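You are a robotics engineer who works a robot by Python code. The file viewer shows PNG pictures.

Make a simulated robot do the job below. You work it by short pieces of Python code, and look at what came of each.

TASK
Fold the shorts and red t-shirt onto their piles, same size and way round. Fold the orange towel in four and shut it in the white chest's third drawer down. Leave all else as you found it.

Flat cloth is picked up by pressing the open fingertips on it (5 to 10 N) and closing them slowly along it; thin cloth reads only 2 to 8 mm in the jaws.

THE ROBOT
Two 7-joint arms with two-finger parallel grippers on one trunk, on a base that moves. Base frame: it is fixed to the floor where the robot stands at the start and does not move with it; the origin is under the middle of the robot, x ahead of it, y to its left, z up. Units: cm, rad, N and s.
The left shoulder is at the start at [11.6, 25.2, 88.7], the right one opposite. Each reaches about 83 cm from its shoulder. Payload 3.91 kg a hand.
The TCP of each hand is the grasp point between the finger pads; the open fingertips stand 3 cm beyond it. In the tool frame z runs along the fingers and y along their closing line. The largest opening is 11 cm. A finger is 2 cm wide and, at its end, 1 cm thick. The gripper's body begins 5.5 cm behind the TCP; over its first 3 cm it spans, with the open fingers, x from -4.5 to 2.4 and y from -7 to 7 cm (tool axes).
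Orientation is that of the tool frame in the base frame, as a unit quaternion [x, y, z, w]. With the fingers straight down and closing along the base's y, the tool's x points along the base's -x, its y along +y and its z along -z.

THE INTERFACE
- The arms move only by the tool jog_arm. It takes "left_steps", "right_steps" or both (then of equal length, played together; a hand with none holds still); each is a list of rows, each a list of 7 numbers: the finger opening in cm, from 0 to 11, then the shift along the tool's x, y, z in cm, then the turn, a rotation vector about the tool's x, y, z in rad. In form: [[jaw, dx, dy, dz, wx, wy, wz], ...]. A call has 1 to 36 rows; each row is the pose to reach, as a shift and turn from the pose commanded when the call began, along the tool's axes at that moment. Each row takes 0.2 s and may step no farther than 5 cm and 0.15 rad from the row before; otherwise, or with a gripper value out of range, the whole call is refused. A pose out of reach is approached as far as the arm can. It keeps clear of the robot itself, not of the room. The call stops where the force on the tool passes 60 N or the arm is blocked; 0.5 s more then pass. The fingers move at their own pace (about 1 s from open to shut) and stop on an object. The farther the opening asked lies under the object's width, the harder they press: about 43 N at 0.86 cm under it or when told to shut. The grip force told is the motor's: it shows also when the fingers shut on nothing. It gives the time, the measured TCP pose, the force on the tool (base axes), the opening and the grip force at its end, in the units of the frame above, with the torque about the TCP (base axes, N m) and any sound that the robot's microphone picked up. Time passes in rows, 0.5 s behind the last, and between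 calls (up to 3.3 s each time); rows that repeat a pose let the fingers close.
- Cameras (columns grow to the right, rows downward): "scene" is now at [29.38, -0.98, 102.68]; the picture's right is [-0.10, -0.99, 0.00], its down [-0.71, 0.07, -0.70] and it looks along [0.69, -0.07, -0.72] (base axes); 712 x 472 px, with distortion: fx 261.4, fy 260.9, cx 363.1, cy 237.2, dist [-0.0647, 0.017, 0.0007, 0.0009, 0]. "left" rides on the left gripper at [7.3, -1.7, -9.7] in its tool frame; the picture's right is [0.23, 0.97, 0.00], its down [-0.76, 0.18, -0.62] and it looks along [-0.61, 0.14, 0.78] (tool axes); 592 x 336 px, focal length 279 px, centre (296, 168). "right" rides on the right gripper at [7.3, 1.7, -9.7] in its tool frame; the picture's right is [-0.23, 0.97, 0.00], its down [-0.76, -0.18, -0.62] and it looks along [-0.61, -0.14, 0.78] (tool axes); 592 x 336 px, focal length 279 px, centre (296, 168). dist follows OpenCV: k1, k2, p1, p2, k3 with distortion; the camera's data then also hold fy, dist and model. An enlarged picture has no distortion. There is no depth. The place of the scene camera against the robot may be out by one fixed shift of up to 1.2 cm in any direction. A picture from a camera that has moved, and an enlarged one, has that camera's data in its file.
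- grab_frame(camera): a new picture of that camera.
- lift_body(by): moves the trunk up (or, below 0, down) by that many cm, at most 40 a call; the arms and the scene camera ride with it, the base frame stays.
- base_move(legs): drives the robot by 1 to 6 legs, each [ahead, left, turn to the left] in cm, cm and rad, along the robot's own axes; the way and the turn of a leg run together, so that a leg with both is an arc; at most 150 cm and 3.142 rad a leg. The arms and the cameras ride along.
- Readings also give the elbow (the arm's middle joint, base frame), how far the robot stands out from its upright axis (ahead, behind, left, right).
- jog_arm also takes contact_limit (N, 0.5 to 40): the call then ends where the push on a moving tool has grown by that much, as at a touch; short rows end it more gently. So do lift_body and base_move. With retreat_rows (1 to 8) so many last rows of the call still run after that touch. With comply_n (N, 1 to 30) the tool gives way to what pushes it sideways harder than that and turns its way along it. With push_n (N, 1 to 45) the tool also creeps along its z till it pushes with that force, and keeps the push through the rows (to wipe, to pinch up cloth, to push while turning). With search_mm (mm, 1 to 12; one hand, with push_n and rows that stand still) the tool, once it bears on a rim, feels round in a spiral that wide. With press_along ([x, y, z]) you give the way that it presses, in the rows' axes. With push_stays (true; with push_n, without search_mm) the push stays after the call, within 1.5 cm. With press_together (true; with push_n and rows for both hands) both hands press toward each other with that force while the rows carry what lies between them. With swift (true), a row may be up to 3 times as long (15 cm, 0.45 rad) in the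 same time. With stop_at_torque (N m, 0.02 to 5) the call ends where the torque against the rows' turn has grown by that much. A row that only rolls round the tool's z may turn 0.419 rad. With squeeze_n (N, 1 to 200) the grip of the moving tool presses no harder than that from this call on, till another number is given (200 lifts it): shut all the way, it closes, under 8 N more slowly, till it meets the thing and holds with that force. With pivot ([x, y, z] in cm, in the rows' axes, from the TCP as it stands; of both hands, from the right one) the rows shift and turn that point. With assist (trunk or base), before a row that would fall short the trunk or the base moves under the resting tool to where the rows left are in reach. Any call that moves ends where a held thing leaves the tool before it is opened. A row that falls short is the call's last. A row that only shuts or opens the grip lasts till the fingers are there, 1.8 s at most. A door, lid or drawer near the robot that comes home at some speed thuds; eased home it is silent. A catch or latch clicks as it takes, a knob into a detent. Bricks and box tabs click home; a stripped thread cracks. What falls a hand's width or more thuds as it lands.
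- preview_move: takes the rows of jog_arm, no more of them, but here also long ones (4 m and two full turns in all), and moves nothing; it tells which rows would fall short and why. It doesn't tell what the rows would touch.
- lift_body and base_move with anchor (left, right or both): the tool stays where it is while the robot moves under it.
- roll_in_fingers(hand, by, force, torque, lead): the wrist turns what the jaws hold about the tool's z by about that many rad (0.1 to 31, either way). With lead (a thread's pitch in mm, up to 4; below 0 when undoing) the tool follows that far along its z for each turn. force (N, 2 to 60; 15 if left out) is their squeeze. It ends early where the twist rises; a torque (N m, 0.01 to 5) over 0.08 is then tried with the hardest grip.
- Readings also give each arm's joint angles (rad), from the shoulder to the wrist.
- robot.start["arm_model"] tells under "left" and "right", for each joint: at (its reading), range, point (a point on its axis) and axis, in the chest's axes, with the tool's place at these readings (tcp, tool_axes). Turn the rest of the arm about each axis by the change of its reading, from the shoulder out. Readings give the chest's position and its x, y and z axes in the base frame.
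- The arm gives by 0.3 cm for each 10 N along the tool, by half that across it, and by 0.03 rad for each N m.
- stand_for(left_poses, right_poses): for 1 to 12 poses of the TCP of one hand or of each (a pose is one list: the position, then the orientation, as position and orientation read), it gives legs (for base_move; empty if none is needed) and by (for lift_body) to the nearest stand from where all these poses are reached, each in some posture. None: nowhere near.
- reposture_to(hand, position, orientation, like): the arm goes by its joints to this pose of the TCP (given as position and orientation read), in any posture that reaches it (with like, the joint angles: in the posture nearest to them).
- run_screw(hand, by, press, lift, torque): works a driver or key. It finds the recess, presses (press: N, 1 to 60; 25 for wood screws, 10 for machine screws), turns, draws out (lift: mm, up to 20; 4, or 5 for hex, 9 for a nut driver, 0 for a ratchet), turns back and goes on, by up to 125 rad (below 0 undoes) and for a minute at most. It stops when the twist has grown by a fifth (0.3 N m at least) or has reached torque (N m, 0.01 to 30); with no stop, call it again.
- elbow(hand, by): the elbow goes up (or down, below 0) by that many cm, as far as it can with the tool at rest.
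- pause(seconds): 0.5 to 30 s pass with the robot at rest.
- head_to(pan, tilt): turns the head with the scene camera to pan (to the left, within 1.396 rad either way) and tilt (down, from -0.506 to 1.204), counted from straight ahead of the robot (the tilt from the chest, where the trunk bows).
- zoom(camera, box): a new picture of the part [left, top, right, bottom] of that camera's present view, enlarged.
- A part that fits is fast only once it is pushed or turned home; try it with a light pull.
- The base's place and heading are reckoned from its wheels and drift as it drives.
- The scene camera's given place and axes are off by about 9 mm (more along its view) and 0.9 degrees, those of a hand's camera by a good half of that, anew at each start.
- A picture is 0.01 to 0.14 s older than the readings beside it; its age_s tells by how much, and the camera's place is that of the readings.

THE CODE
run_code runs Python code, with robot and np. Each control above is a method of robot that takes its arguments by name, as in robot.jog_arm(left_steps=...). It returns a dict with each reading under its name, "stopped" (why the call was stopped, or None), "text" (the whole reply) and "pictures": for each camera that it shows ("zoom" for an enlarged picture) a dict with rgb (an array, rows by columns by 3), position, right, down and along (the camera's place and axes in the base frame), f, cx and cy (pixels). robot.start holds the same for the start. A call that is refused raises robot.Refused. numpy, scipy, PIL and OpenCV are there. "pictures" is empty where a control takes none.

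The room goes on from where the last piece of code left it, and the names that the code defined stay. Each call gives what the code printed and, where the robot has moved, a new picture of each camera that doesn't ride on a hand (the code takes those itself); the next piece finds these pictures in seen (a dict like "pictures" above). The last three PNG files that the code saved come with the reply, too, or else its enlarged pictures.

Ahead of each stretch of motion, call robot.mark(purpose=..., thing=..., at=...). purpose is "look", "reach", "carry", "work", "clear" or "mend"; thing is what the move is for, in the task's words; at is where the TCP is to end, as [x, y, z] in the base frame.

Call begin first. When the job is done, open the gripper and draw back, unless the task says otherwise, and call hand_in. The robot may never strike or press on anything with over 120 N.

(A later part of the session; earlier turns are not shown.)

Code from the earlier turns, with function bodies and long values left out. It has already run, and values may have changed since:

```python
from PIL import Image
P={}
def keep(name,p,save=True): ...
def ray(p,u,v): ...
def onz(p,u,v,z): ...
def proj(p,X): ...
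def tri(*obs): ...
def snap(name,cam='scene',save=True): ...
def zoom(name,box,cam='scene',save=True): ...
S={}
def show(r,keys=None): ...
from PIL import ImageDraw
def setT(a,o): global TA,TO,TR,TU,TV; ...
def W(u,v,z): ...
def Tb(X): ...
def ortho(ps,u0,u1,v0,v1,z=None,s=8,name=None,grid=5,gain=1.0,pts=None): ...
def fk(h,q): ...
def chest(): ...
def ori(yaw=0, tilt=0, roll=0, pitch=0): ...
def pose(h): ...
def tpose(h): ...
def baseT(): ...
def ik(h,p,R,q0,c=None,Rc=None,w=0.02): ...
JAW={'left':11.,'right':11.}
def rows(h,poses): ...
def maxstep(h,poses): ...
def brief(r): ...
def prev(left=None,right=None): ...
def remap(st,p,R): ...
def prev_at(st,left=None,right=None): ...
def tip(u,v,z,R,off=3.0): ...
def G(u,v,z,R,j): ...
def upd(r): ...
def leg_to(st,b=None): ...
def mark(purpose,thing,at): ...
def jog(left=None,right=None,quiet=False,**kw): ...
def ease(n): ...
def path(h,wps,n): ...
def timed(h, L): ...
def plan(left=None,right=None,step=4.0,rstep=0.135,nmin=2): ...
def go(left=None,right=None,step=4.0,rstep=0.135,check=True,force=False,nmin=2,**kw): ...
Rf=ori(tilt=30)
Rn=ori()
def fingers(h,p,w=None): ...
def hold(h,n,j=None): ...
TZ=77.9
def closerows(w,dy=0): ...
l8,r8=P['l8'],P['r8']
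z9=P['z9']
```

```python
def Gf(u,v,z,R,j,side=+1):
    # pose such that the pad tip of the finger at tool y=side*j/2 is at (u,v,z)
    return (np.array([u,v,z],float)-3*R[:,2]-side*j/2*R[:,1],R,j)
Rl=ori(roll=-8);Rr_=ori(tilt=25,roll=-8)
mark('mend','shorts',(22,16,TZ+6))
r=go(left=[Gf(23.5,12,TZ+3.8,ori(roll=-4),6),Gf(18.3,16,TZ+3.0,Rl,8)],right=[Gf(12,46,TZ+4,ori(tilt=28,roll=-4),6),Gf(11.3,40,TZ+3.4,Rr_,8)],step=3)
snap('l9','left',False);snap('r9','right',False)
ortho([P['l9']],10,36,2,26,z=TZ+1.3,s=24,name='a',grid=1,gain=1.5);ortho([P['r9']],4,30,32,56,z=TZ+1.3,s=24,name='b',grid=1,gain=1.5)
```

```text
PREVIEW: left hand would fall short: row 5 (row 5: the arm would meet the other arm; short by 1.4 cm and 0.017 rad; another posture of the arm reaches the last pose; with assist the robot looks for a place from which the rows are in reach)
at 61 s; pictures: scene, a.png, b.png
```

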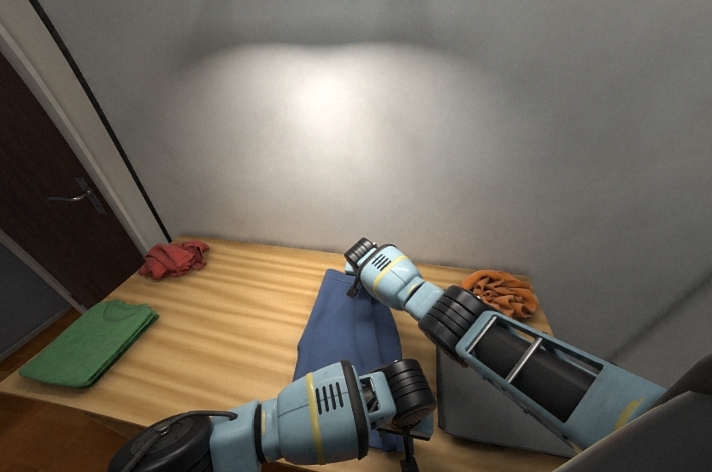

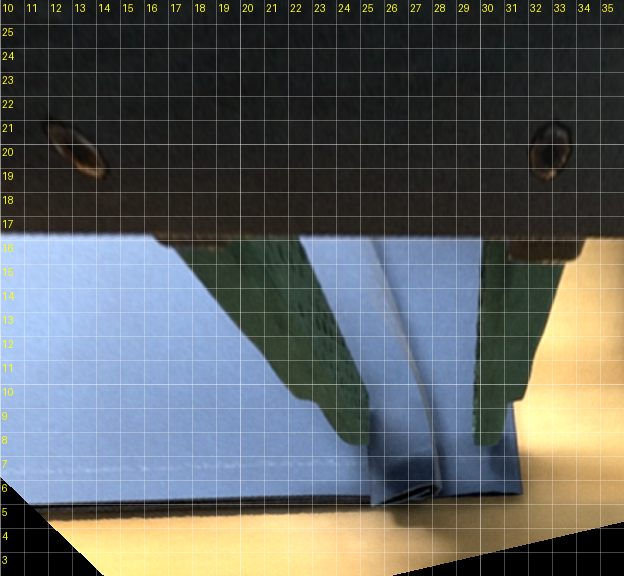

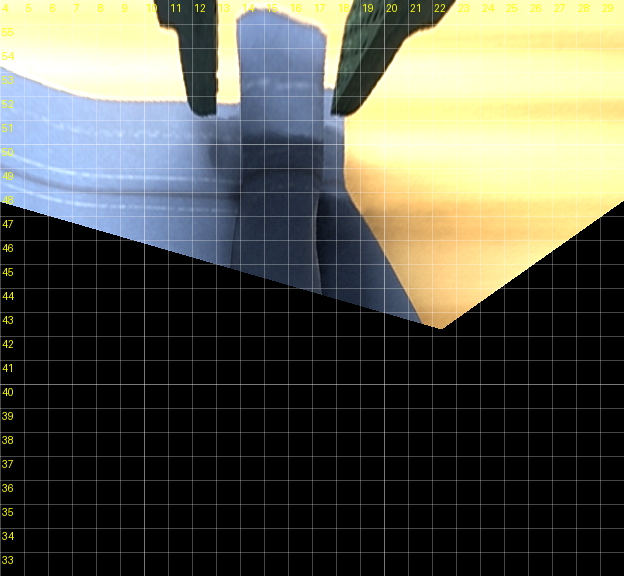

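```python
def stroke(E,r,v,R,j,z0):
    out=[]
    for ph,k in [(0,0.6),(25,0.6),(50,0.7),(75,0.8),(100,0.8),(125,0.6)]:
        a=np.radians(ph);out.append(Gf(E+r-(r-k)*np.cos(a),v,z0+(r-k)*np.sin(a)*0.9,R,j))
    return out
for vl,El,vr,Er,tl in [(13,22,42,13,25),(13,22,42,13,15),(12,22.5,44,13.3,25),(14,21.5,41,13,10)]:
    Rr_=ori(tilt=tl,roll=-6);Rl=ori(roll=-10)
    L=[Gf(El-2,vl,TZ+3,Rl,6),Gf(El-2,vl,TZ+1,Rl,6)]+stroke(El,4.2,vl,Rl,6,TZ+1)
    Rr2=[Gf(Er-2,vr,TZ+3,Rr_,7),Gf(Er-2,vr,TZ+1.4,Rr_,7)]+stroke(Er,4.4,vr,Rr_,7,TZ+1.4)
    print(vl,vr,tl,prev(L,Rr2)['text'])
```

```text
13 42 25 left hand would fall short: row 8 (row 8: the arm would meet the robot's body; short by 1.3 cm and 0.0 rad; no clear posture reaches the last pose from here; it does with the base -7.1 cm ahead and -7.1 to the left; it does with the tool turned by [0.017, -0.262, 0.0] rad about the base axes; with assist the robot looks for a place from which the rows are in reach)
13 42 15 left hand would fall short: row 8 (row 8: the arm would meet the robot's body; short by 1.3 cm and 0.0 rad; no clear posture reaches the last pose from here; it does with the base -7.1 cm ahead and -7.1 to the left; it does with the tool turned by [0.017, -0.262, 0.0] rad about the base axes; with assist the robot looks for a place from which the rows are in reach)
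12 44 25 left hand would fall short: row 8 (row 8: the arm would meet the robot's body; short by 1.2 cm and 0.0 rad; no clear posture reaches the last pose from here; it does with the base -7.1 cm ahead and -7.1 to the left; it does with the tool turned by [0.017, -0.262, 0.0] rad about the base axes; with assist the robot looks for a place from which the rows are in reach)
14 41 10 left hand would fall short: row 8 (row 8: the arm would meet the robot's body; short by 1.4 cm and 0.0 rad; no clear posture reaches the last pose from here; it does with the base -7.1 cm ahead and -7.1 to the left; it does with the tool turned by [0.017, -0.262, 0.0] rad about the base axes; with assist the robot looks for a place from which the rows are in reach)
at 61 s; pictures: scene
```

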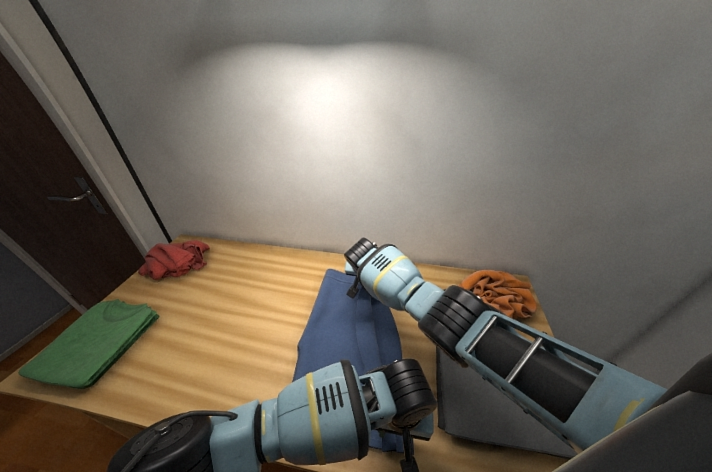

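```python
Rr_=ori(tilt=18,roll=-6);Rl=ori(roll=-10)
r=go(left=[Gf(24,10,TZ+3.6,ori(roll=-4),5),Gf(20.0,13,TZ+2.6,Rl,6)],right=[Gf(12,47,TZ+3.8,ori(tilt=26,roll=-3),5.5),Gf(11.3,42,TZ+3.0,Rr_,7)],step=3)
snap('l9','left',False);snap('r9','right',False)
ortho([P['l9']],10,36,2,26,z=TZ+1.3,s=24,name='a',grid=1,gain=1.3);ortho([P['r9']],4,30,32,56,z=TZ+1.3,s=24,name='b',grid=1,gain=1.3)
```

```text
left: T[22.42 13.08 83.99] z-ax[ 0.17  0.   -0.99] y-ax[-0.99  0.   -0.17] F[0.11 0.19 0.  ] w=5.97 g=0.0
right: T[14.37 41.02 84.06] z-ax[ 0.1   0.32 -0.94] y-ax[-0.99  0.   -0.1 ] F[-0.24 -0.69  0.2 ] w=7.02 g=0.0
t 62.0 base [ 26.82 -20.64   0.54] {'stopped': None, "left joints allow a turn about the tool's z of": [4.014, -2.269], "right joints allow a turn about the tool's z of": [2.269, -4.189]}
at 62 s; pictures: scene, a.png, b.png
```

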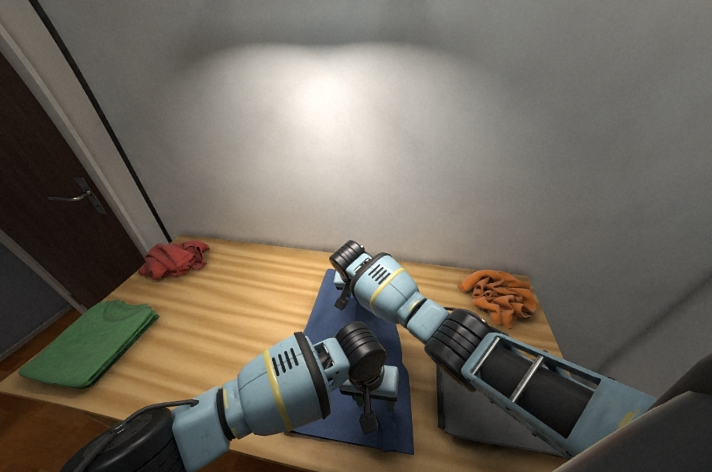

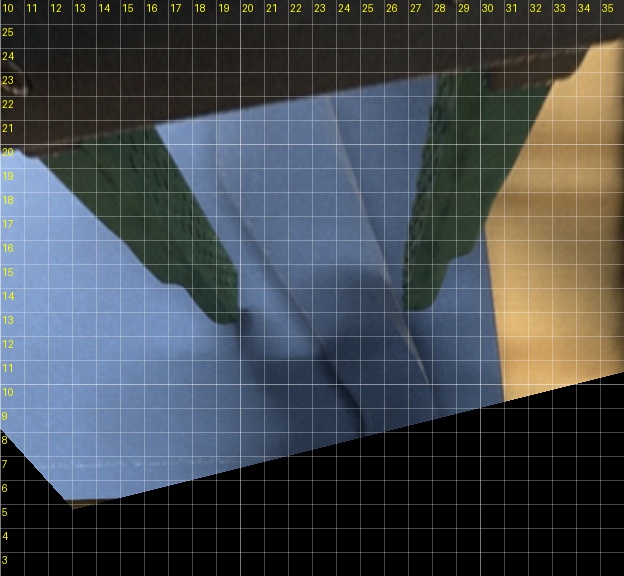

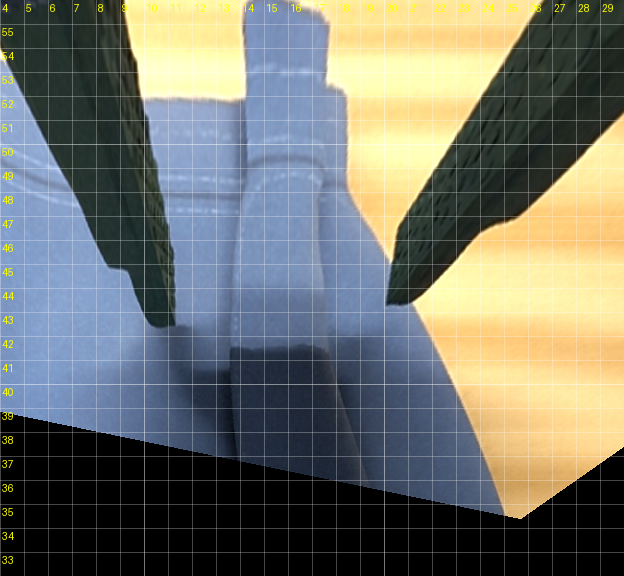

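```python
r=go(left=[Gf(20.8,13,TZ+0.95,Rl,6)],right=[Gf(12.0,42,TZ+1.2,Rr_,7)],step=1.0)
snap('l9','left');snap('r9','right')
```

```text
left: T[23.24 12.96 82.35] z-ax[ 0.17  0.   -0.99] y-ax[-0.99  0.   -0.17] F[-0.27  0.42  0.6 ] w=5.97 g=0.0
right: T[15.23 41.06 82.27] z-ax[ 0.1   0.31 -0.95] y-ax[-0.99  0.   -0.11] F[-0.54 -0.67  0.2 ] w=7.02 g=0.0
t 62.8 base [ 26.81 -20.64   0.54] {'stopped': None, "left joints allow a turn about the tool's z of": [4.014, -2.094], "right joints allow a turn about the tool's z of": [2.269, -4.189]}
at 63 s; pictures: scene, l9.png, r9.png
```

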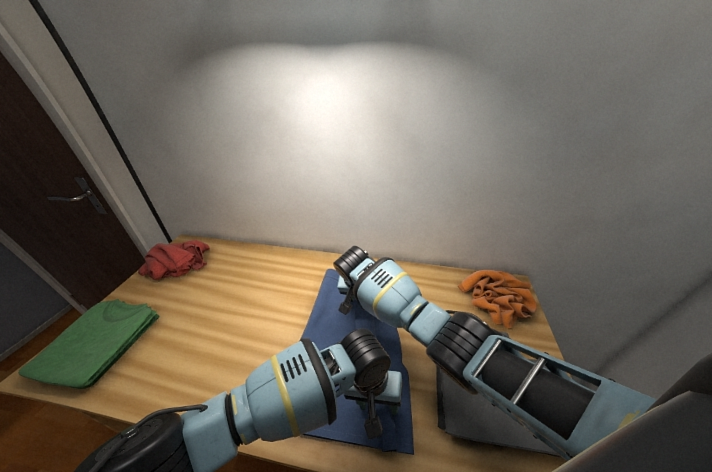

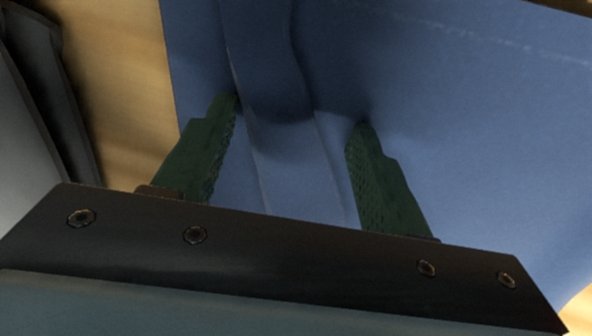

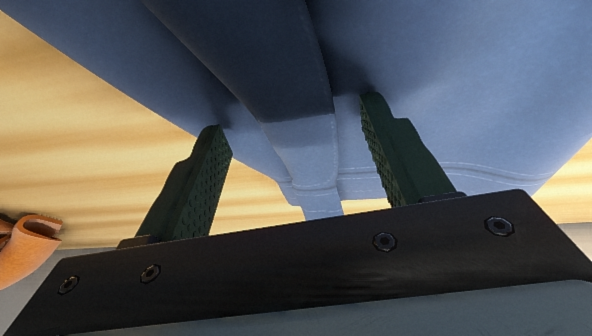

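```python
def arc(E,r,v,R,j,z0,phs):
    out=[]
    for ph,k in phs:
        a=np.radians(ph);out.append(Gf(E+r-(r-k)*np.cos(a),v,z0+(r-k)*np.sin(a)*0.85,R,j))
    return out
ph1=[(0,0.8),(25,0.9),(55,1.0)]
r=go(left=arc(22.3,4.3,13,Rl,6,TZ+1.0,ph1),right=arc(13.6,3.9,42,Rr_,7,TZ+1.2,ph1),step=0.9)
snap('l9','left');snap('r9','right')
```

```text
left: T[27.19 13.   84.75] z-ax[ 0.18 -0.   -0.98] y-ax[-0.98 -0.01 -0.18] F[ 0.11  0.19 -0.1 ] w=5.97 g=0.1
right: T[19.   41.16 84.3 ] z-ax[ 0.09  0.3  -0.95] y-ax[-1.  -0.  -0.1] F[-0.43 -0.47  0.1 ] w=7.02 g=0.1
t 64.8 base [ 26.82 -20.64   0.54] {'stopped': None, "left joints allow a turn about the tool's z of": [4.014, -1.222], "right joints allow a turn about the tool's z of": [1.745, -4.363]}
at 65 s; pictures: scene, l9.png, r9.png
```

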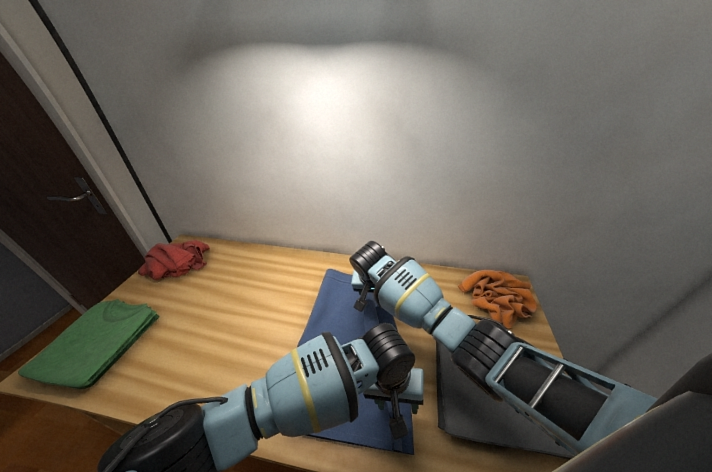

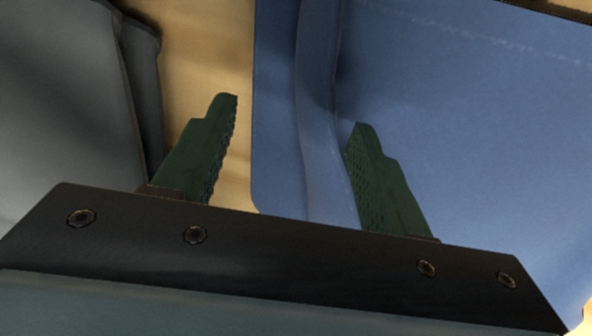

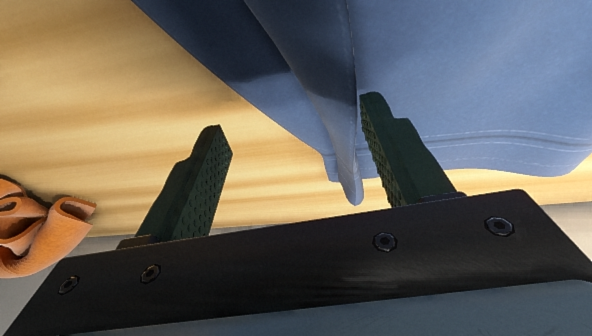

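```python
r=go(left=[Gf(26.6,13,TZ+3.3,ori(roll=-14),6),Gf(28.3,13,TZ+2.6,ori(roll=-21),5),Gf(29.6,13,TZ+1.9,ori(roll=-26),4)],
     right=[Gf(17.6,42,TZ+3.3,Rr_,7),Gf(19.3,42,TZ+2.7,Rr_,7),Gf(20.6,42,TZ+2.0,Rr_,7)],step=1.2)
snap('l9','left');snap('r9','right')
```

```text
left: T[30.03 13.07 83.3 ] z-ax[ 0.43  0.   -0.9 ] y-ax[-0.9   0.   -0.43] F[-0.5   0.03 -0.2 ] w=3.98 g=0.0
right: T[23.84 41.01 83.09] z-ax[ 0.1   0.31 -0.94] y-ax[-0.99 -0.   -0.1 ] F[-0.44 -0.67  0.2 ] w=7.02 g=0.1
t 66.5 base [ 26.81 -20.64   0.54] {'stopped': None, "left joints allow a turn about the tool's z of": [3.84, -1.222], "right joints allow a turn about the tool's z of": [1.92, -4.363]}
at 67 s; pictures: scene, l9.png, r9.png
```

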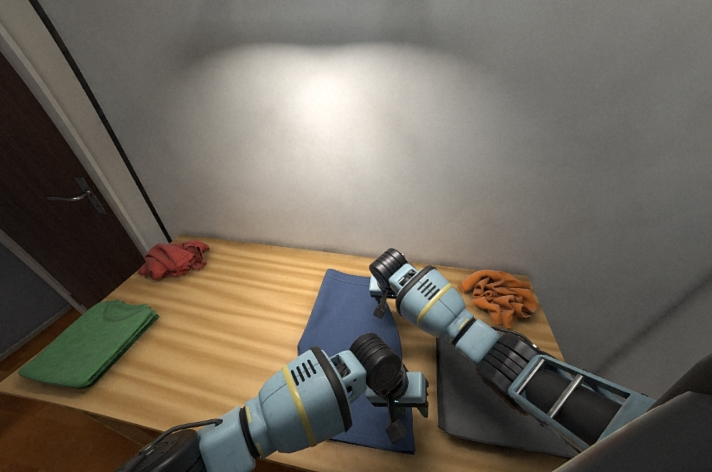

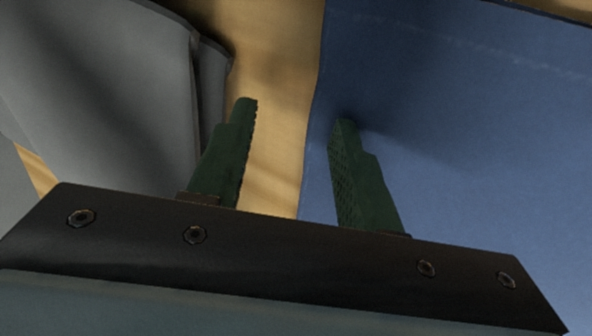

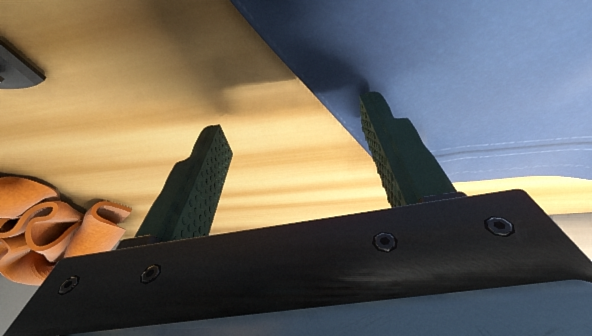

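```python
print('legs',Tb(onz(P['s5'],213,452,0)),Tb(onz(P['l2'],386,61,0)),Tb(onz(P['r2'],224,80,0)),Tb(onz(P['r2'],268,191,0)))
print('bin',Tb(onz(P['r2'],160,95,0)),Tb(onz(P['r2'],110,70,0)),'chest foot',Tb(onz(P['r2'],143,15,0)))
print(S['stands out'])
mark('clear','shorts',(14,26,TZ+22))
b=baseT()
RL=ori(yaw=-90,tilt=15);RR=ori(yaw=90,tilt=15)
for st in [(20,-24,0),(25,-22,0),(30,-22,0)]:
    print(st,prev_at(st,[G(0,20,TZ+12,ori(yaw=-45),5),G(4,26,TZ+1,RL,5),G(4,26,TZ+32,RL,0)],[G(30,26,TZ+12,ori(yaw=45),5),G(25,26,TZ+1,RR,5),G(25,26,TZ+32,RR,0)]))
```

```text
legs [-64.29   0.54   0.  ] [-63.46   3.06   0.  ] [67.96  3.03  0.  ] [68.84 58.77 -0.  ]
bin [93.47  2.74  0.  ] [105.72  -9.81   0.  ] chest foot [ 84.52 -22.4    0.  ]
[59.0, 28.0, 32.0, 41.0]
(20, -24, 0) every row is in reach
(25, -22, 0) every row is in reach
(30, -22, 0) every row is in reach
at 67 s; pictures: scene
```

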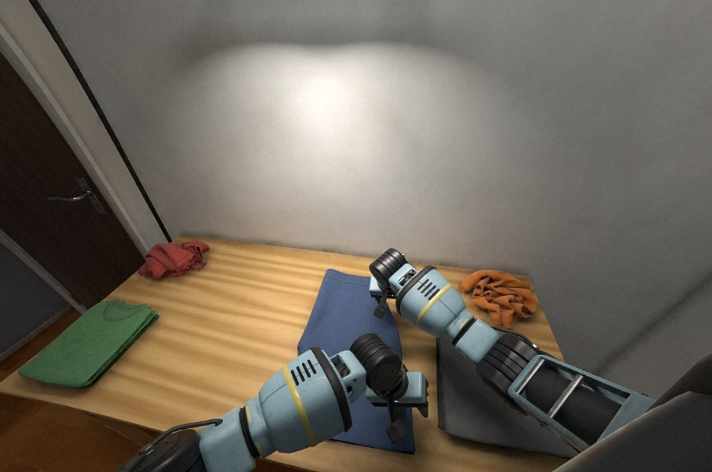

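```python
zg=P['z_grey']
def triT(*o):
    X,e=tri(*o);return Tb(X),e
zoom('z12',(150,0,260,110),'left',False)
print('front-left top',triT((zg,213,363),(P['l9'],197,36)))
for z in [80,81,82]:
    print(z,[Tb(onz(zg,*q,z))[:2] for q in [(78,81),(316,78),(213,363),(658,361),(490,141),(392,141)]])
print('shorts in s5 at TZ',[Tb(onz(P['z_shorts'],*q,TZ+.4))[:2] for q in [(29,374),(668,365),(231,80),(483,81)]])
print('green',triT((P['z_green'],378,102),(P['s7'],214,322)),triT((P['z_green'],522,97),(P['s7'],252,326)))
Image.fromarray(P['z_green2']['rgb']).save('a.png');Image.fromarray(P['z12']['rgb']).save('b.png')
```

```text
front-left top (array([38.88, 10.94, 79.05]), [0.23, 0.23])
80 [array([37.42, 36.16]), array([56.28, 36.34]), array([38.17, 10.01]), array([65.52,  9.9 ]), array([66.01, 29.16]), array([58.75, 29.23])]
81 [array([36.9 , 35.01]), array([55.46, 35.19]), array([37.64,  9.27]), array([64.56,  9.16]), array([65.05, 28.13]), array([57.9 , 28.19])]
82 [array([36.38, 33.87]), array([54.65, 34.05]), array([37.1 ,  8.53]), array([63.6 ,  8.42]), array([64.08, 27.09]), array([57.05, 27.15])]
shorts in s5 at TZ [array([-30.58,   3.74]), array([32.91,  4.13]), array([-18.52,  52.74]), array([20.47, 52.12])]
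green (array([-60.25,  24.83,  81.27]), [0.6, 0.6]) (array([-50.34,  26.66,  79.81]), [0.18, 0.18])
at 67 s; pictures: a.png, b.png
```

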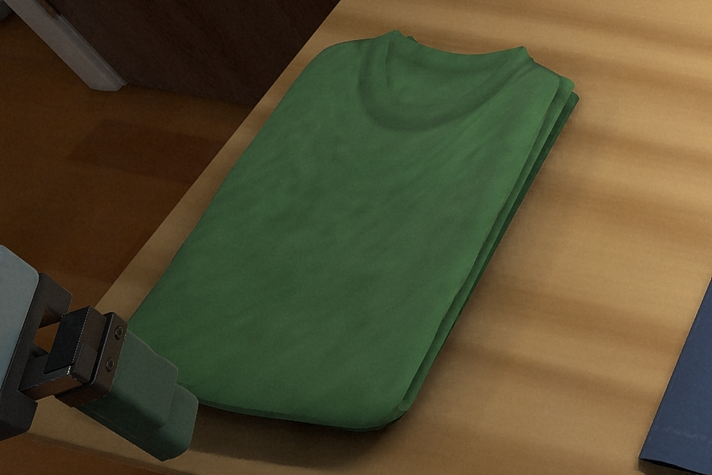

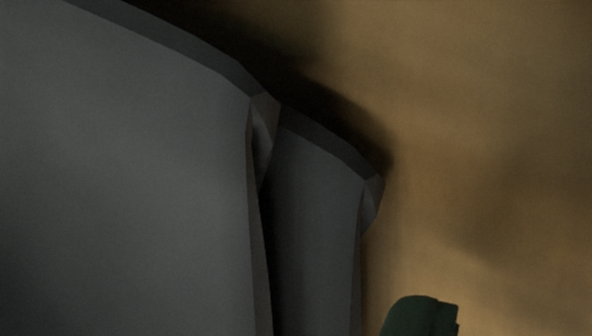

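```python
mark('reach','shorts',(4,26,TZ+12))
r=go(left=[Gf(28,13,TZ+7,ori(roll=-20,yaw=-8),4),G(4,18,TZ+13,ori(yaw=-60,tilt=15),5.5)],right=[Gf(21,40,TZ+8,ori(tilt=15,yaw=10),7),G(26,27,TZ+13,RR,5.5)])
if r:
    r=brief(robot.base_move(legs=[leg_to((25,-25,0))],anchor='both'))
    upd(robot.head_to(pan=0,tilt=0.68))
    snap('s12',save=False);snap('l10','left');snap('r10','right')
    ortho([P['s12']],-20,80,-5,65,z=TZ+.8,s=10,name='map')
```

```text
left: T[ 3.26 17.68 93.71] z-ax[ 0.23  0.13 -0.97] y-ax[-0.5   0.87 -0.01] F[ 0.21  0.09 -0.2 ] w=5.38 g=0.0
right: T[26.73 26.98 93.87] z-ax[-0.26  0.   -0.97] y-ax[-0. -1. -0.] F[-0.23 -0.49  0.2 ] w=5.62 g=0.0
t 70.1 base [ 26.81 -20.64   0.54] {'stopped': None, "left joints allow a turn about the tool's z of": [2.618, -4.014], "right joints allow a turn about the tool's z of": [3.665, -2.793]}
left: T[ 3.4  17.77 93.74] z-ax[ 0.23  0.13 -0.97] y-ax[-0.5   0.87 -0.  ] F[ 0.51  0.07 -0.7 ] w=5.38 g=0.1
right: T[26.83 27.1  93.87] z-ax[-0.26 -0.   -0.97] y-ax[-0.01 -1.    0.01] F[-0.41 -0.17  0.2 ] w=5.62 g=0.1
t 75.2 base [ 25.22 -24.81  -0.01] {'stopped': None}
at 76 s; pictures: scene, l10.png, r10.png, map.png
```

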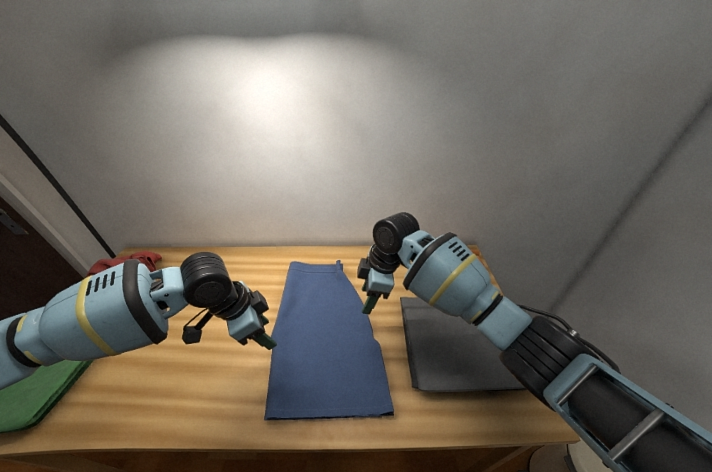

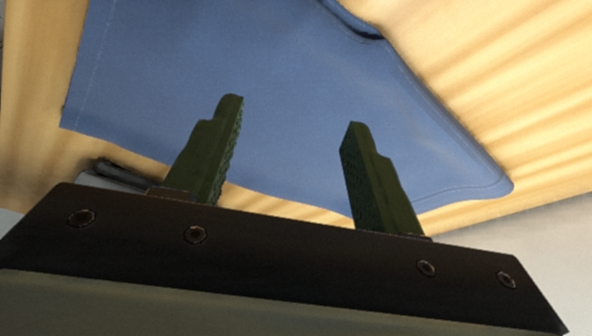

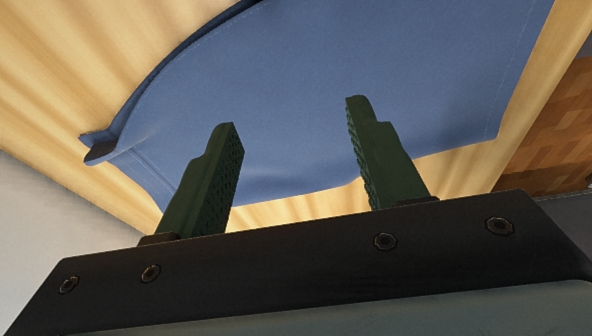

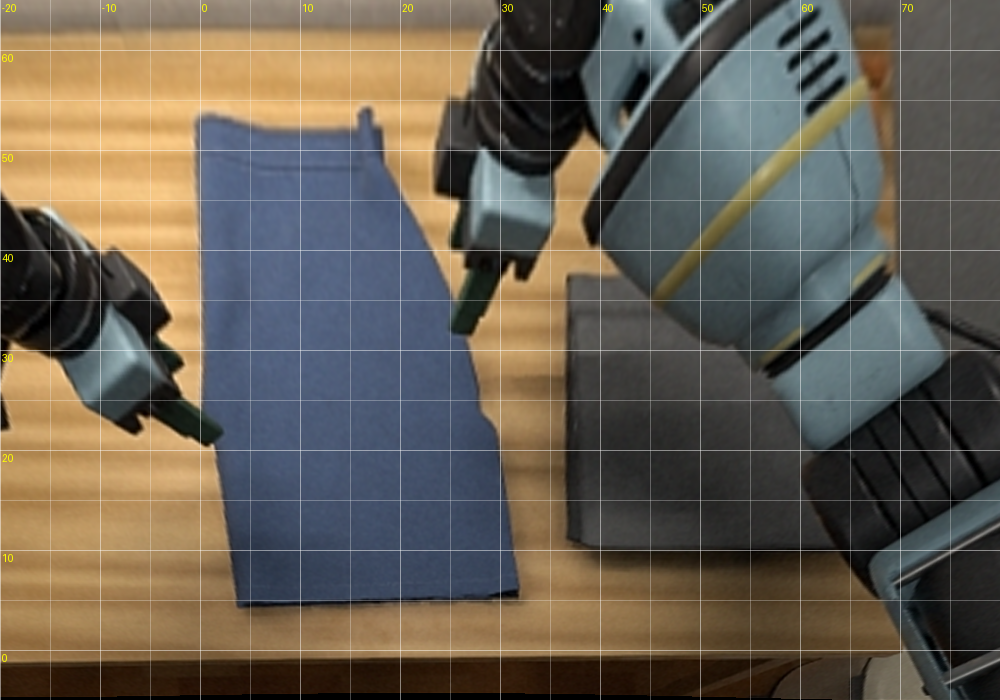

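```python
def closerows(w,dy=0,st=1.1):
    n=max(2,int(np.ceil(w/st)));js=list(np.linspace(w,0,n+1)[1:])+[0]
    return [[float(j),0,float(dy*(1-j/w)),0,0,0,0] for j in js]
def pinch(hands,push=8,wait=5,dy=None,**kw):
    a={}
    n=max(len(closerows(JAW[h])) for h in hands)
    for h in hands:
        w=JAW[h];c=closerows(w,0 if dy is None else dy[h]);c=c+[c[-1]]*(n-len(c))
        a[h+'_steps']=[[float(w),0,0,0,0,0,0]]*wait+c
    r=robot.jog_arm(**a,push_n=push,**kw)
    for h in hands:JAW[h]=0
    return brief(r)
mark('reach','shorts',(3.5,26.5,TZ+4))
r=go(left=[G(3.6,26.3,TZ+7,ori(yaw=-86,tilt=15),7),G(3.6,26.3,TZ+1.9,ori(yaw=-89,tilt=15),7)],right=[G(24.2,26.7,TZ+7,RR,7),G(24.2,26.7,TZ+1.9,ori(yaw=91,tilt=15),7)],step=3)
if r:
    pinch(['left','right'],push=9,wait=6)
    snap('l11','left');snap('r11','right')
```

```text
left: T[ 2.81 26.26 82.7 ] z-ax[ 0.26  0.   -0.97] y-ax[-0.02  1.   -0.  ] F[ 0.12  0.29 -0.2 ] w=6.79 g=0.0
right: T[25.   26.64 82.66] z-ax[-0.26 -0.01 -0.97] y-ax[ 0.01 -1.    0.  ] F[-0.61 -0.06  0.2 ] w=7.06 g=0.1
t 78.5 base [ 25.22 -24.81  -0.01] {'stopped': None, "left joints allow a turn about the tool's z of": [1.92, -4.014], "right joints allow a turn about the tool's z of": [3.665, -2.094]}
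left: T[ 3.37 26.31 81.85] z-ax[ 0.27  0.01 -0.96] y-ax[-0.02  1.    0.  ] F[ 2.08 -0.43 11.  ] w=0.94 g=42.2
right: T[24.31 26.69 81.15] z-ax[-0.26 -0.01 -0.96] y-ax[ 0.02 -1.    0.  ] F[-0.86 -0.95  9.1 ] w=1.05 g=41.2
t 83.1 base [ 25.22 -24.81  -0.01] {'stopped': None, "left joints allow a turn about the tool's z of": [1.92, -4.189], "right joints allow a turn about the tool's z of": [3.665, -2.094]}
at 83 s; pictures: scene, l11.png, r11.png
```

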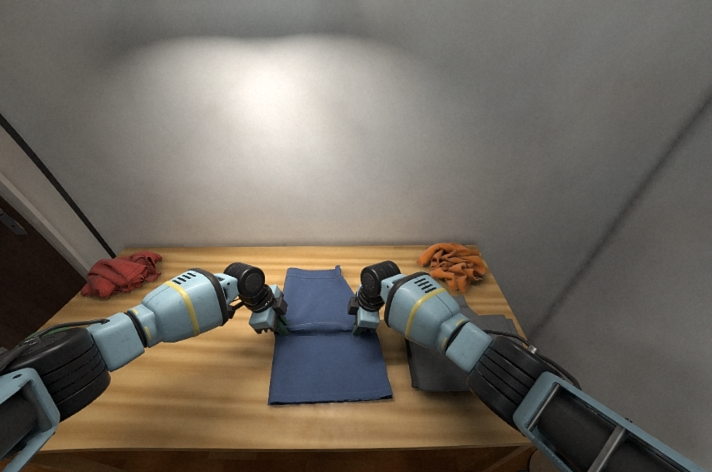

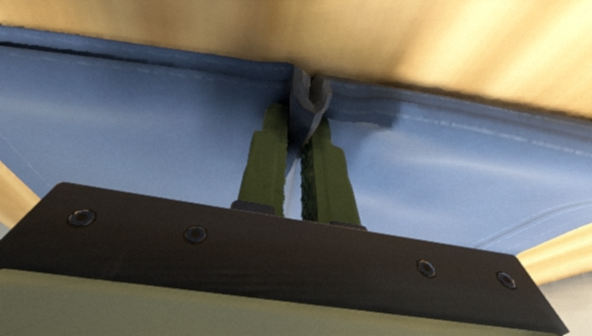

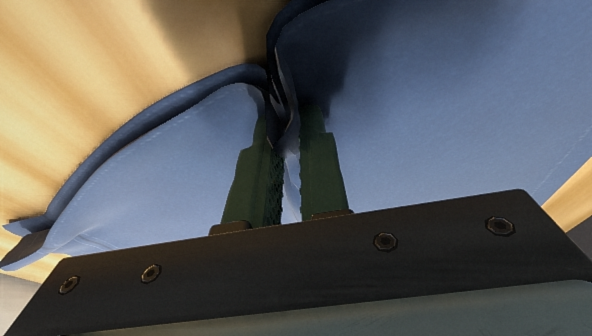

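```python
mark('carry','shorts',(25,26,TZ+33))
RL=ori(yaw=-90,tilt=15);RR=ori(yaw=90,tilt=15)
RLp=ori(yaw=-90,tilt=15,pitch=15);RRp=ori(yaw=90,tilt=15,pitch=15)
r=go(left=[G(3.9,26.4,TZ+12,RL,0),G(5,26.4,TZ+22,RL,0),G(12,26.4,TZ+30,RLp,0)],right=[G(23.9,26.6,TZ+12,RR,0),G(25,26.5,TZ+22,RR,0),G(32.2,26.4,TZ+30,RRp,0)],step=3)
snap('s13',save=False);zoom('z13',(260,200,560,420))
snap('l11','left');snap('r11','right')
```

```text
left: T[ 11.33  25.72 110.02] z-ax[ 0.25  0.24 -0.94] y-ax[0.   0.97 0.25] F[ 1.52  0.31 -1.7 ] w=0.78 g=35.0
right: T[ 32.9   25.63 110.29] z-ax[-0.25  0.25 -0.93] y-ax[-0.   -0.97 -0.26] F[-1.5   0.09 -1.2 ] w=0.97 g=39.2
t 86.7 base [ 25.22 -24.8   -0.01] {'stopped': None, "left joints allow a turn about the tool's z of": [2.443, -3.84], "right joints allow a turn about the tool's z of": [3.84, -2.443]}
at 89 s; pictures: scene, z13.png, l11.png, r11.png
```

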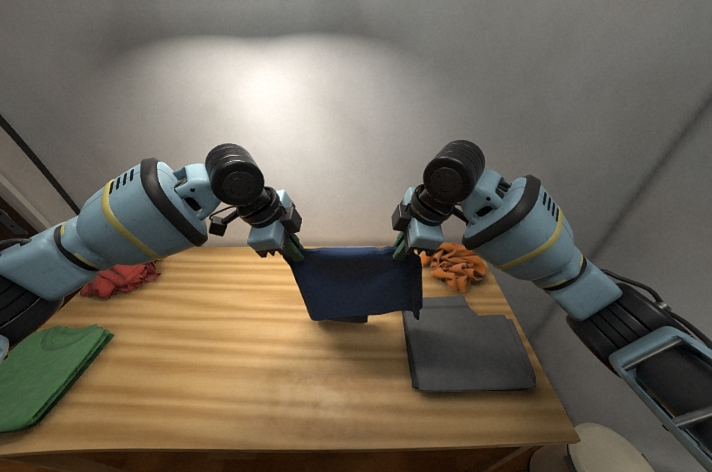

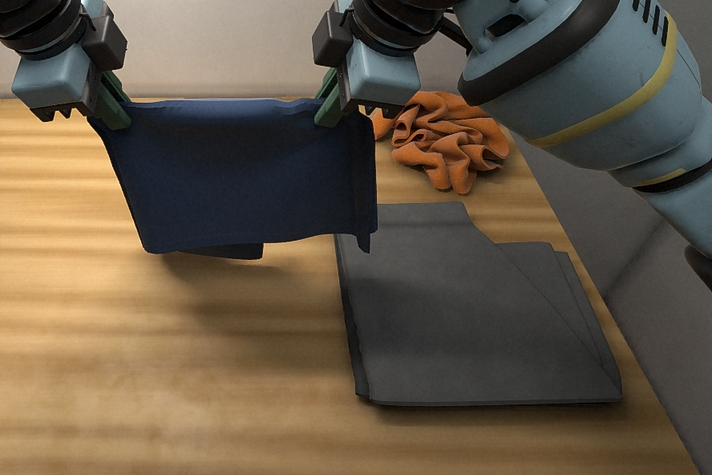

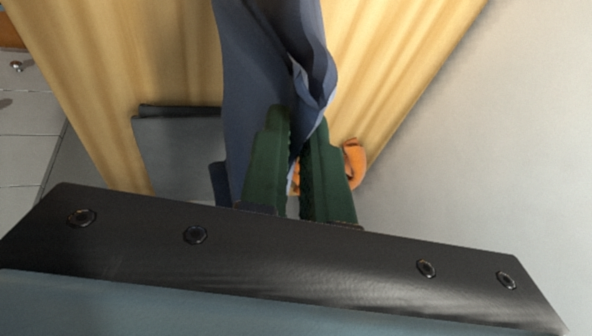

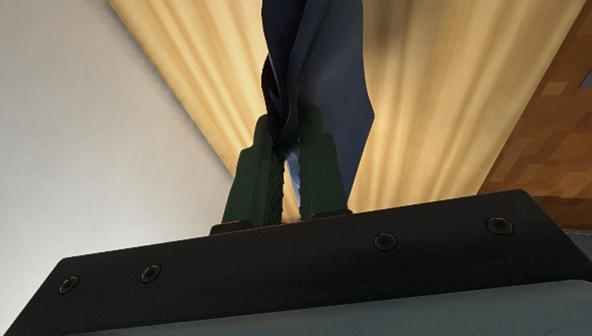

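```python
z13=P['z13']
print('FL',triT((z13,371,401),(P['l11'],132,118)),triT((z13,371,401),(zg,213,363)))
print('FR',triT((z13,621,399),(zg,658,361)))
print('waist R',triT((z13,463,202),(zg,316,78)))
print('hem R',triT((z13,549,243),(zg,490,141)))
for z in [80.5,81.5]:
    print(z,[Tb(onz(z13,*q,z))[:2] for q in [(371,401),(621,399),(463,202),(549,243),(338,236)]],Tb(onz(P['s12'],402,297,z)),Tb(onz(P['l11'],132,118,z)))
def onv(p,a,b,v):
    o,d=ray(p,a,b);o=Tb(o);d=d@TR;return o+d*(v-o[1])/d[1]
def onu(p,a,b,u):
    o,d=ray(p,a,b);o=Tb(o);d=d@TR;return o+d*(u-o[0])/d[0]
print('hanging',[onv(z13,*q,26.4) for q in [(148,252),(262,258),(366,252),(377,232),(86,118),(373,115)]])
im=Image.fromarray(z13['rgb']);d=ImageDraw.Draw(im)
for h in['left','right']:
    for q in fingers(h,z13):d.ellipse([q[0]-2,q[1]-2,q[0]+2,q[1]+2],outline='yellow')
im.save('a.png')
```

```text
FL (array([38.  ,  9.86, 80.65]), [0.2, 0.2]) (array([37.95,  9.77, 80.36]), [0.04, 0.04])
FR (array([65.21,  9.86, 80.16]), [0.16, 0.16])
waist R (array([56.32, 36.59, 79.86]), [0.11, 0.11])
hem R (array([66.21, 29.68, 79.63]), [0.21, 0.21])
80.5 [array([37.89,  9.75]), array([64.86,  9.82]), array([55.94, 36.17]), array([65.5 , 29.23]), array([36.98, 30.46])] [37.06 36.09 80.5 ] [38.34  9.92 80.5 ]
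81.5 [array([37.69,  9.38]), array([64.23,  9.46]), array([55.46, 35.39]), array([64.86, 28.55]), array([36.79, 29.77])] [36.87 35.31 81.5 ] [37.34 10.26 81.5 ]
hanging [array([11.8 , 26.4 , 83.06]), array([26.45, 26.4 , 81.6 ]), array([39.84, 26.4 , 82.87]), array([40.63, 26.4 , 87.17]), array([  8.46,  26.4 , 106.58]), array([ 37.37,  26.4 , 106.87])]
at 89 s; pictures: a.png
```

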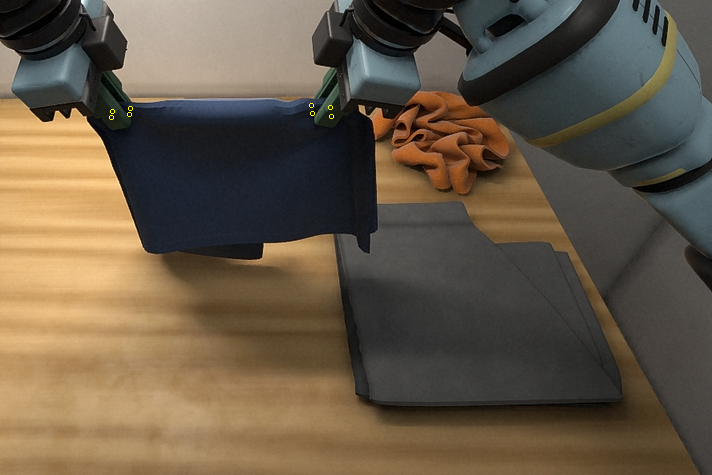

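```python
PZ=80.4
def lay(u,yaw,pe=50):
    o=lambda p:ori(yaw=yaw,tilt=15,pitch=p)
    return [G(u-3,36,TZ+30,o(25),0),G(u,38,PZ+26,o(30),0),G(u,36,PZ+22.5,o(30),0),G(u,23.8,PZ+13.2,o(38),0),G(u,16,PZ+5.5,o(pe-4),0),G(u,12.6,PZ+1.6,o(pe),0)]
for st in [(32,-22,0),(32,-25,0),(32,-28,0),(48,-34,0)]:
    for pe in [50,35]:
        print(st,pe,prev_at(st,lay(41.1,-90,pe),lay(61.4,90,pe)))
```

```text
(32, -22, 0) 50 every row is in reach
(32, -22, 0) 35 every row is in reach
(32, -25, 0) 50 every row is in reach
(32, -25, 0) 35 every row is in reach
(32, -28, 0) 50 every row is in reach
(32, -28, 0) 35 every row is in reach
(48, -34, 0) 50 every row is in reach
(48, -34, 0) 35 every row is in reach
at 90 s; pictures: scene
```

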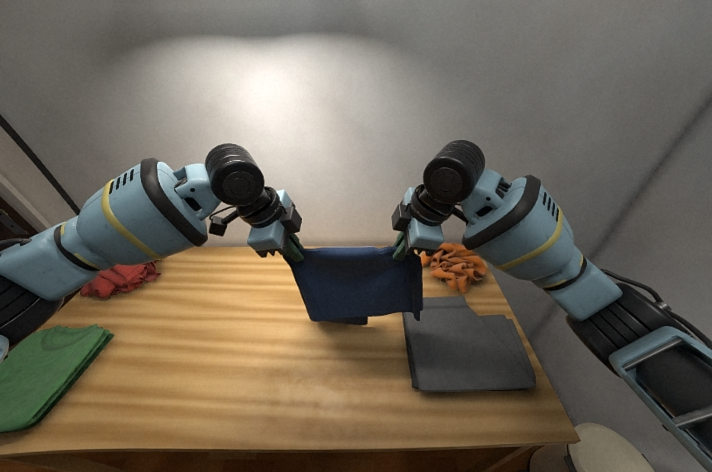

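```python
L=lay(41.1,-90);Rr2=lay(61.4,90)
t=prev(L,Rr2)['text'];print(t)
if 'every' in t:
    mark('carry','shorts',(51,12.6,PZ+3))
    r=go(left=L[:2],right=Rr2[:2],step=3)
    snap('s14',save=False);zoom('z14',(380,180,600,400));snap('l11','left');snap('r11','right')
```

```text
every row is in reach
left: T[ 40.34  36.63 108.93] z-ax[ 0.26  0.49 -0.83] y-ax[0.   0.86 0.5 ] F[ 2.91  0.12 -1.2 ] w=0.74 g=33.5
right: T[ 62.25  36.45 108.97] z-ax[-0.26  0.48 -0.84] y-ax[ 0.   -0.87 -0.5 ] F[-3.1   0.09 -0.9 ] w=0.78 g=30.0
t 93.0 base [ 25.22 -24.81  -0.01] {'stopped': None, "left joints allow a turn about the tool's z of": [2.269, -1.047], "right joints allow a turn about the tool's z of": [5.585, -1.571]}
at 94 s; pictures: scene, z14.png, l11.png, r11.png
```

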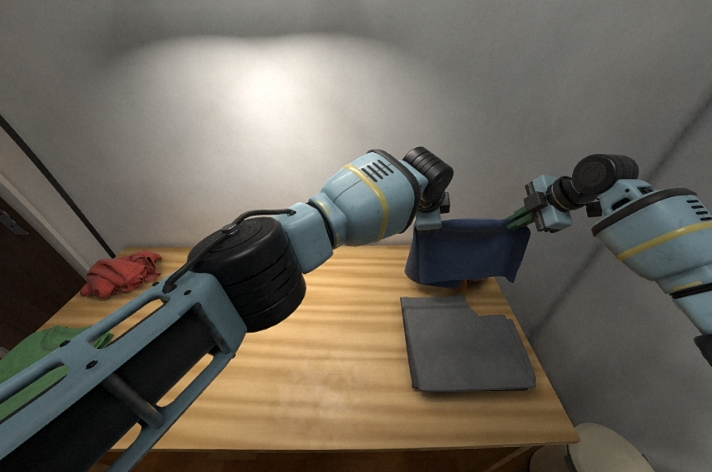

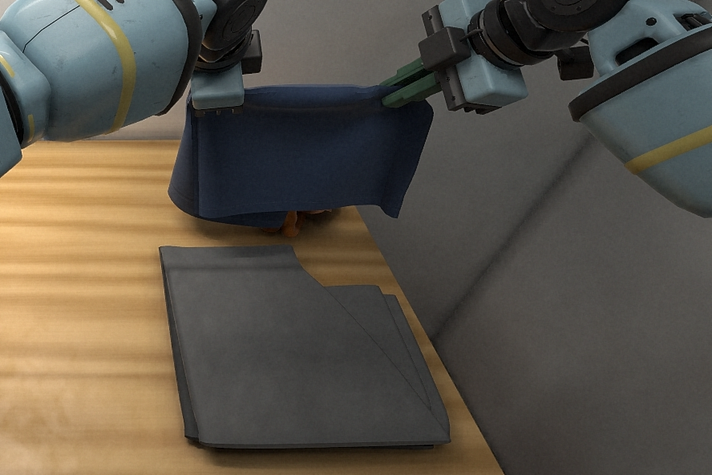

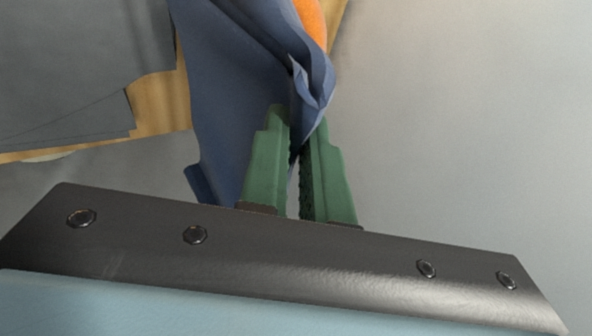

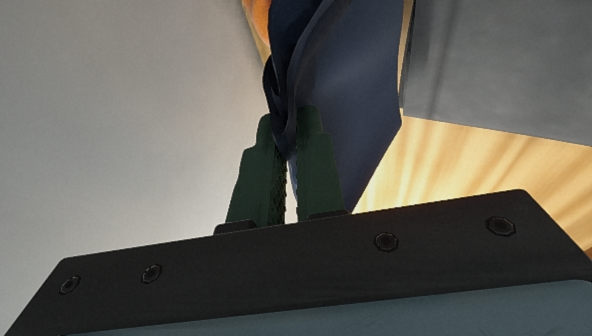

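```python
def lay2(u,yaw,pe=50):
    o=lambda p:ori(yaw=yaw,tilt=15,pitch=p)
    return [G(u,33,PZ+23,o(30),0),G(u,23.3,PZ+13.0,o(38),0),G(u,16,PZ+5.8,o(pe-4),0),G(u,12.8,PZ+2.0,o(pe),0)]
r=go(left=lay2(41.3,-90),right=lay2(61.1,90),step=2.2)
snap('s14',save=False);zoom('z14',(380,250,580,420));snap('l11','left');snap('r11','right')
```

```text
left: T[40.49 10.68 84.29] z-ax[ 0.26  0.74 -0.61] y-ax[-0.    0.64  0.77] F[0.81 1.75 4.4 ] w=0.78 g=34.4
right: T[61.74 10.69 84.25] z-ax[-0.26  0.75 -0.61] y-ax[-0.   -0.64 -0.77] F[-1.55  0.9   3.4 ] w=0.74 g=30.0
t 99.1 base [ 25.22 -24.8   -0.01] {'stopped': None, "left joints allow a turn about the tool's z of": [1.222, -2.269], "right joints allow a turn about the tool's z of": [4.014, -3.491]}
at 99 s; pictures: scene, z14.png, l11.png, r11.png
```

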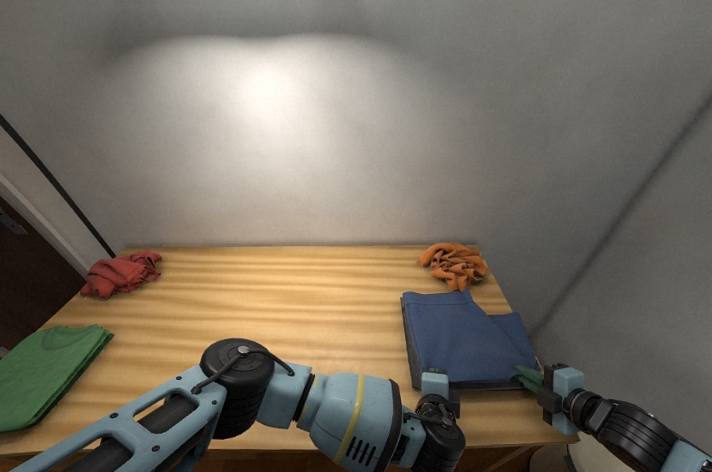

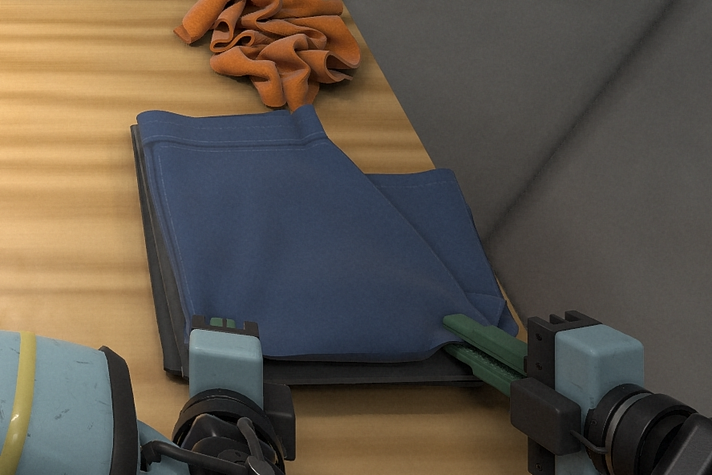

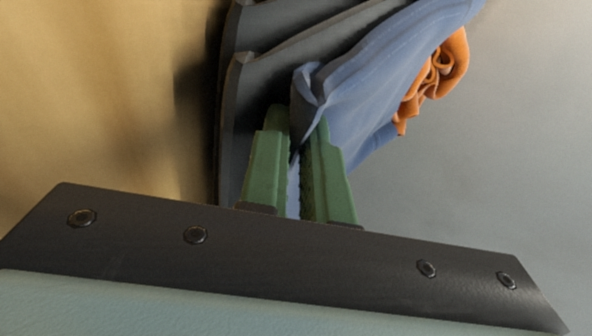

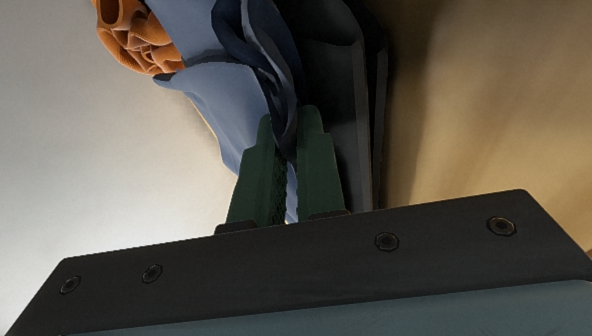

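```python
oL=ori(yaw=-90,tilt=15,pitch=54);oR=ori(yaw=90,tilt=15,pitch=54)
mark('clear','shorts',(51,0,PZ+12))
def rel(u,o,du):
    return [G(u,11.9,PZ+2.6,o,0),G(u,12.1,PZ+3.1,o,2.2),G(u+du*0.3,9.5,PZ+3.1,o,2.4),G(u+du,6.5,PZ+4,o,2.6)]
L=rel(40.5,oL,-1);Rr2=rel(60.3,oR,1)
r=go(left=L[:1],right=Rr2[:1],step=1)
r=jog(left=[L[1]]*2,right=[Rr2[1]]*2,quiet=True)
r=go(left=L[2:],right=Rr2[2:],step=1.6)
snap('s15',save=False);zoom('z15',(380,250,580,420));snap('l11','left');snap('r11','right')
```

```text
left: T[39.77  9.48 84.6 ] z-ax[ 0.26  0.78 -0.57] y-ax[0.   0.59 0.81] F[2.77 1.03 0.7 ] w=0.74 g=33.6
right: T[61.14  9.59 84.63] z-ax[-0.26  0.78 -0.57] y-ax[-0.   -0.59 -0.81] F[-0.79  0.25  1.  ] w=0.74 g=29.3
t 100.1 base [ 25.22 -24.81  -0.01] {'stopped': None, "left joints allow a turn about the tool's z of": [1.222, -2.443], "right joints allow a turn about the tool's z of": [4.014, -3.491]}
left: T[38.66  4.18 86.16] z-ax[ 0.26  0.78 -0.57] y-ax[0.   0.59 0.81] F[ 1.32  0.32 -0.9 ] w=2.46 g=0.0
right: T[62.12  4.18 86.12] z-ax[-0.26  0.78 -0.57] y-ax[-0.   -0.59 -0.81] F[-0.31 -0.08  0.1 ] w=2.65 g=0.1
t 103.0 base [ 25.22 -24.8   -0.01] {'stopped': None, "left joints allow a turn about the tool's z of": [1.222, -2.269], "right joints allow a turn about the tool's z of": [4.363, -3.665]}
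at 103 s; pictures: scene, z15.png, l11.png, r11.png
```

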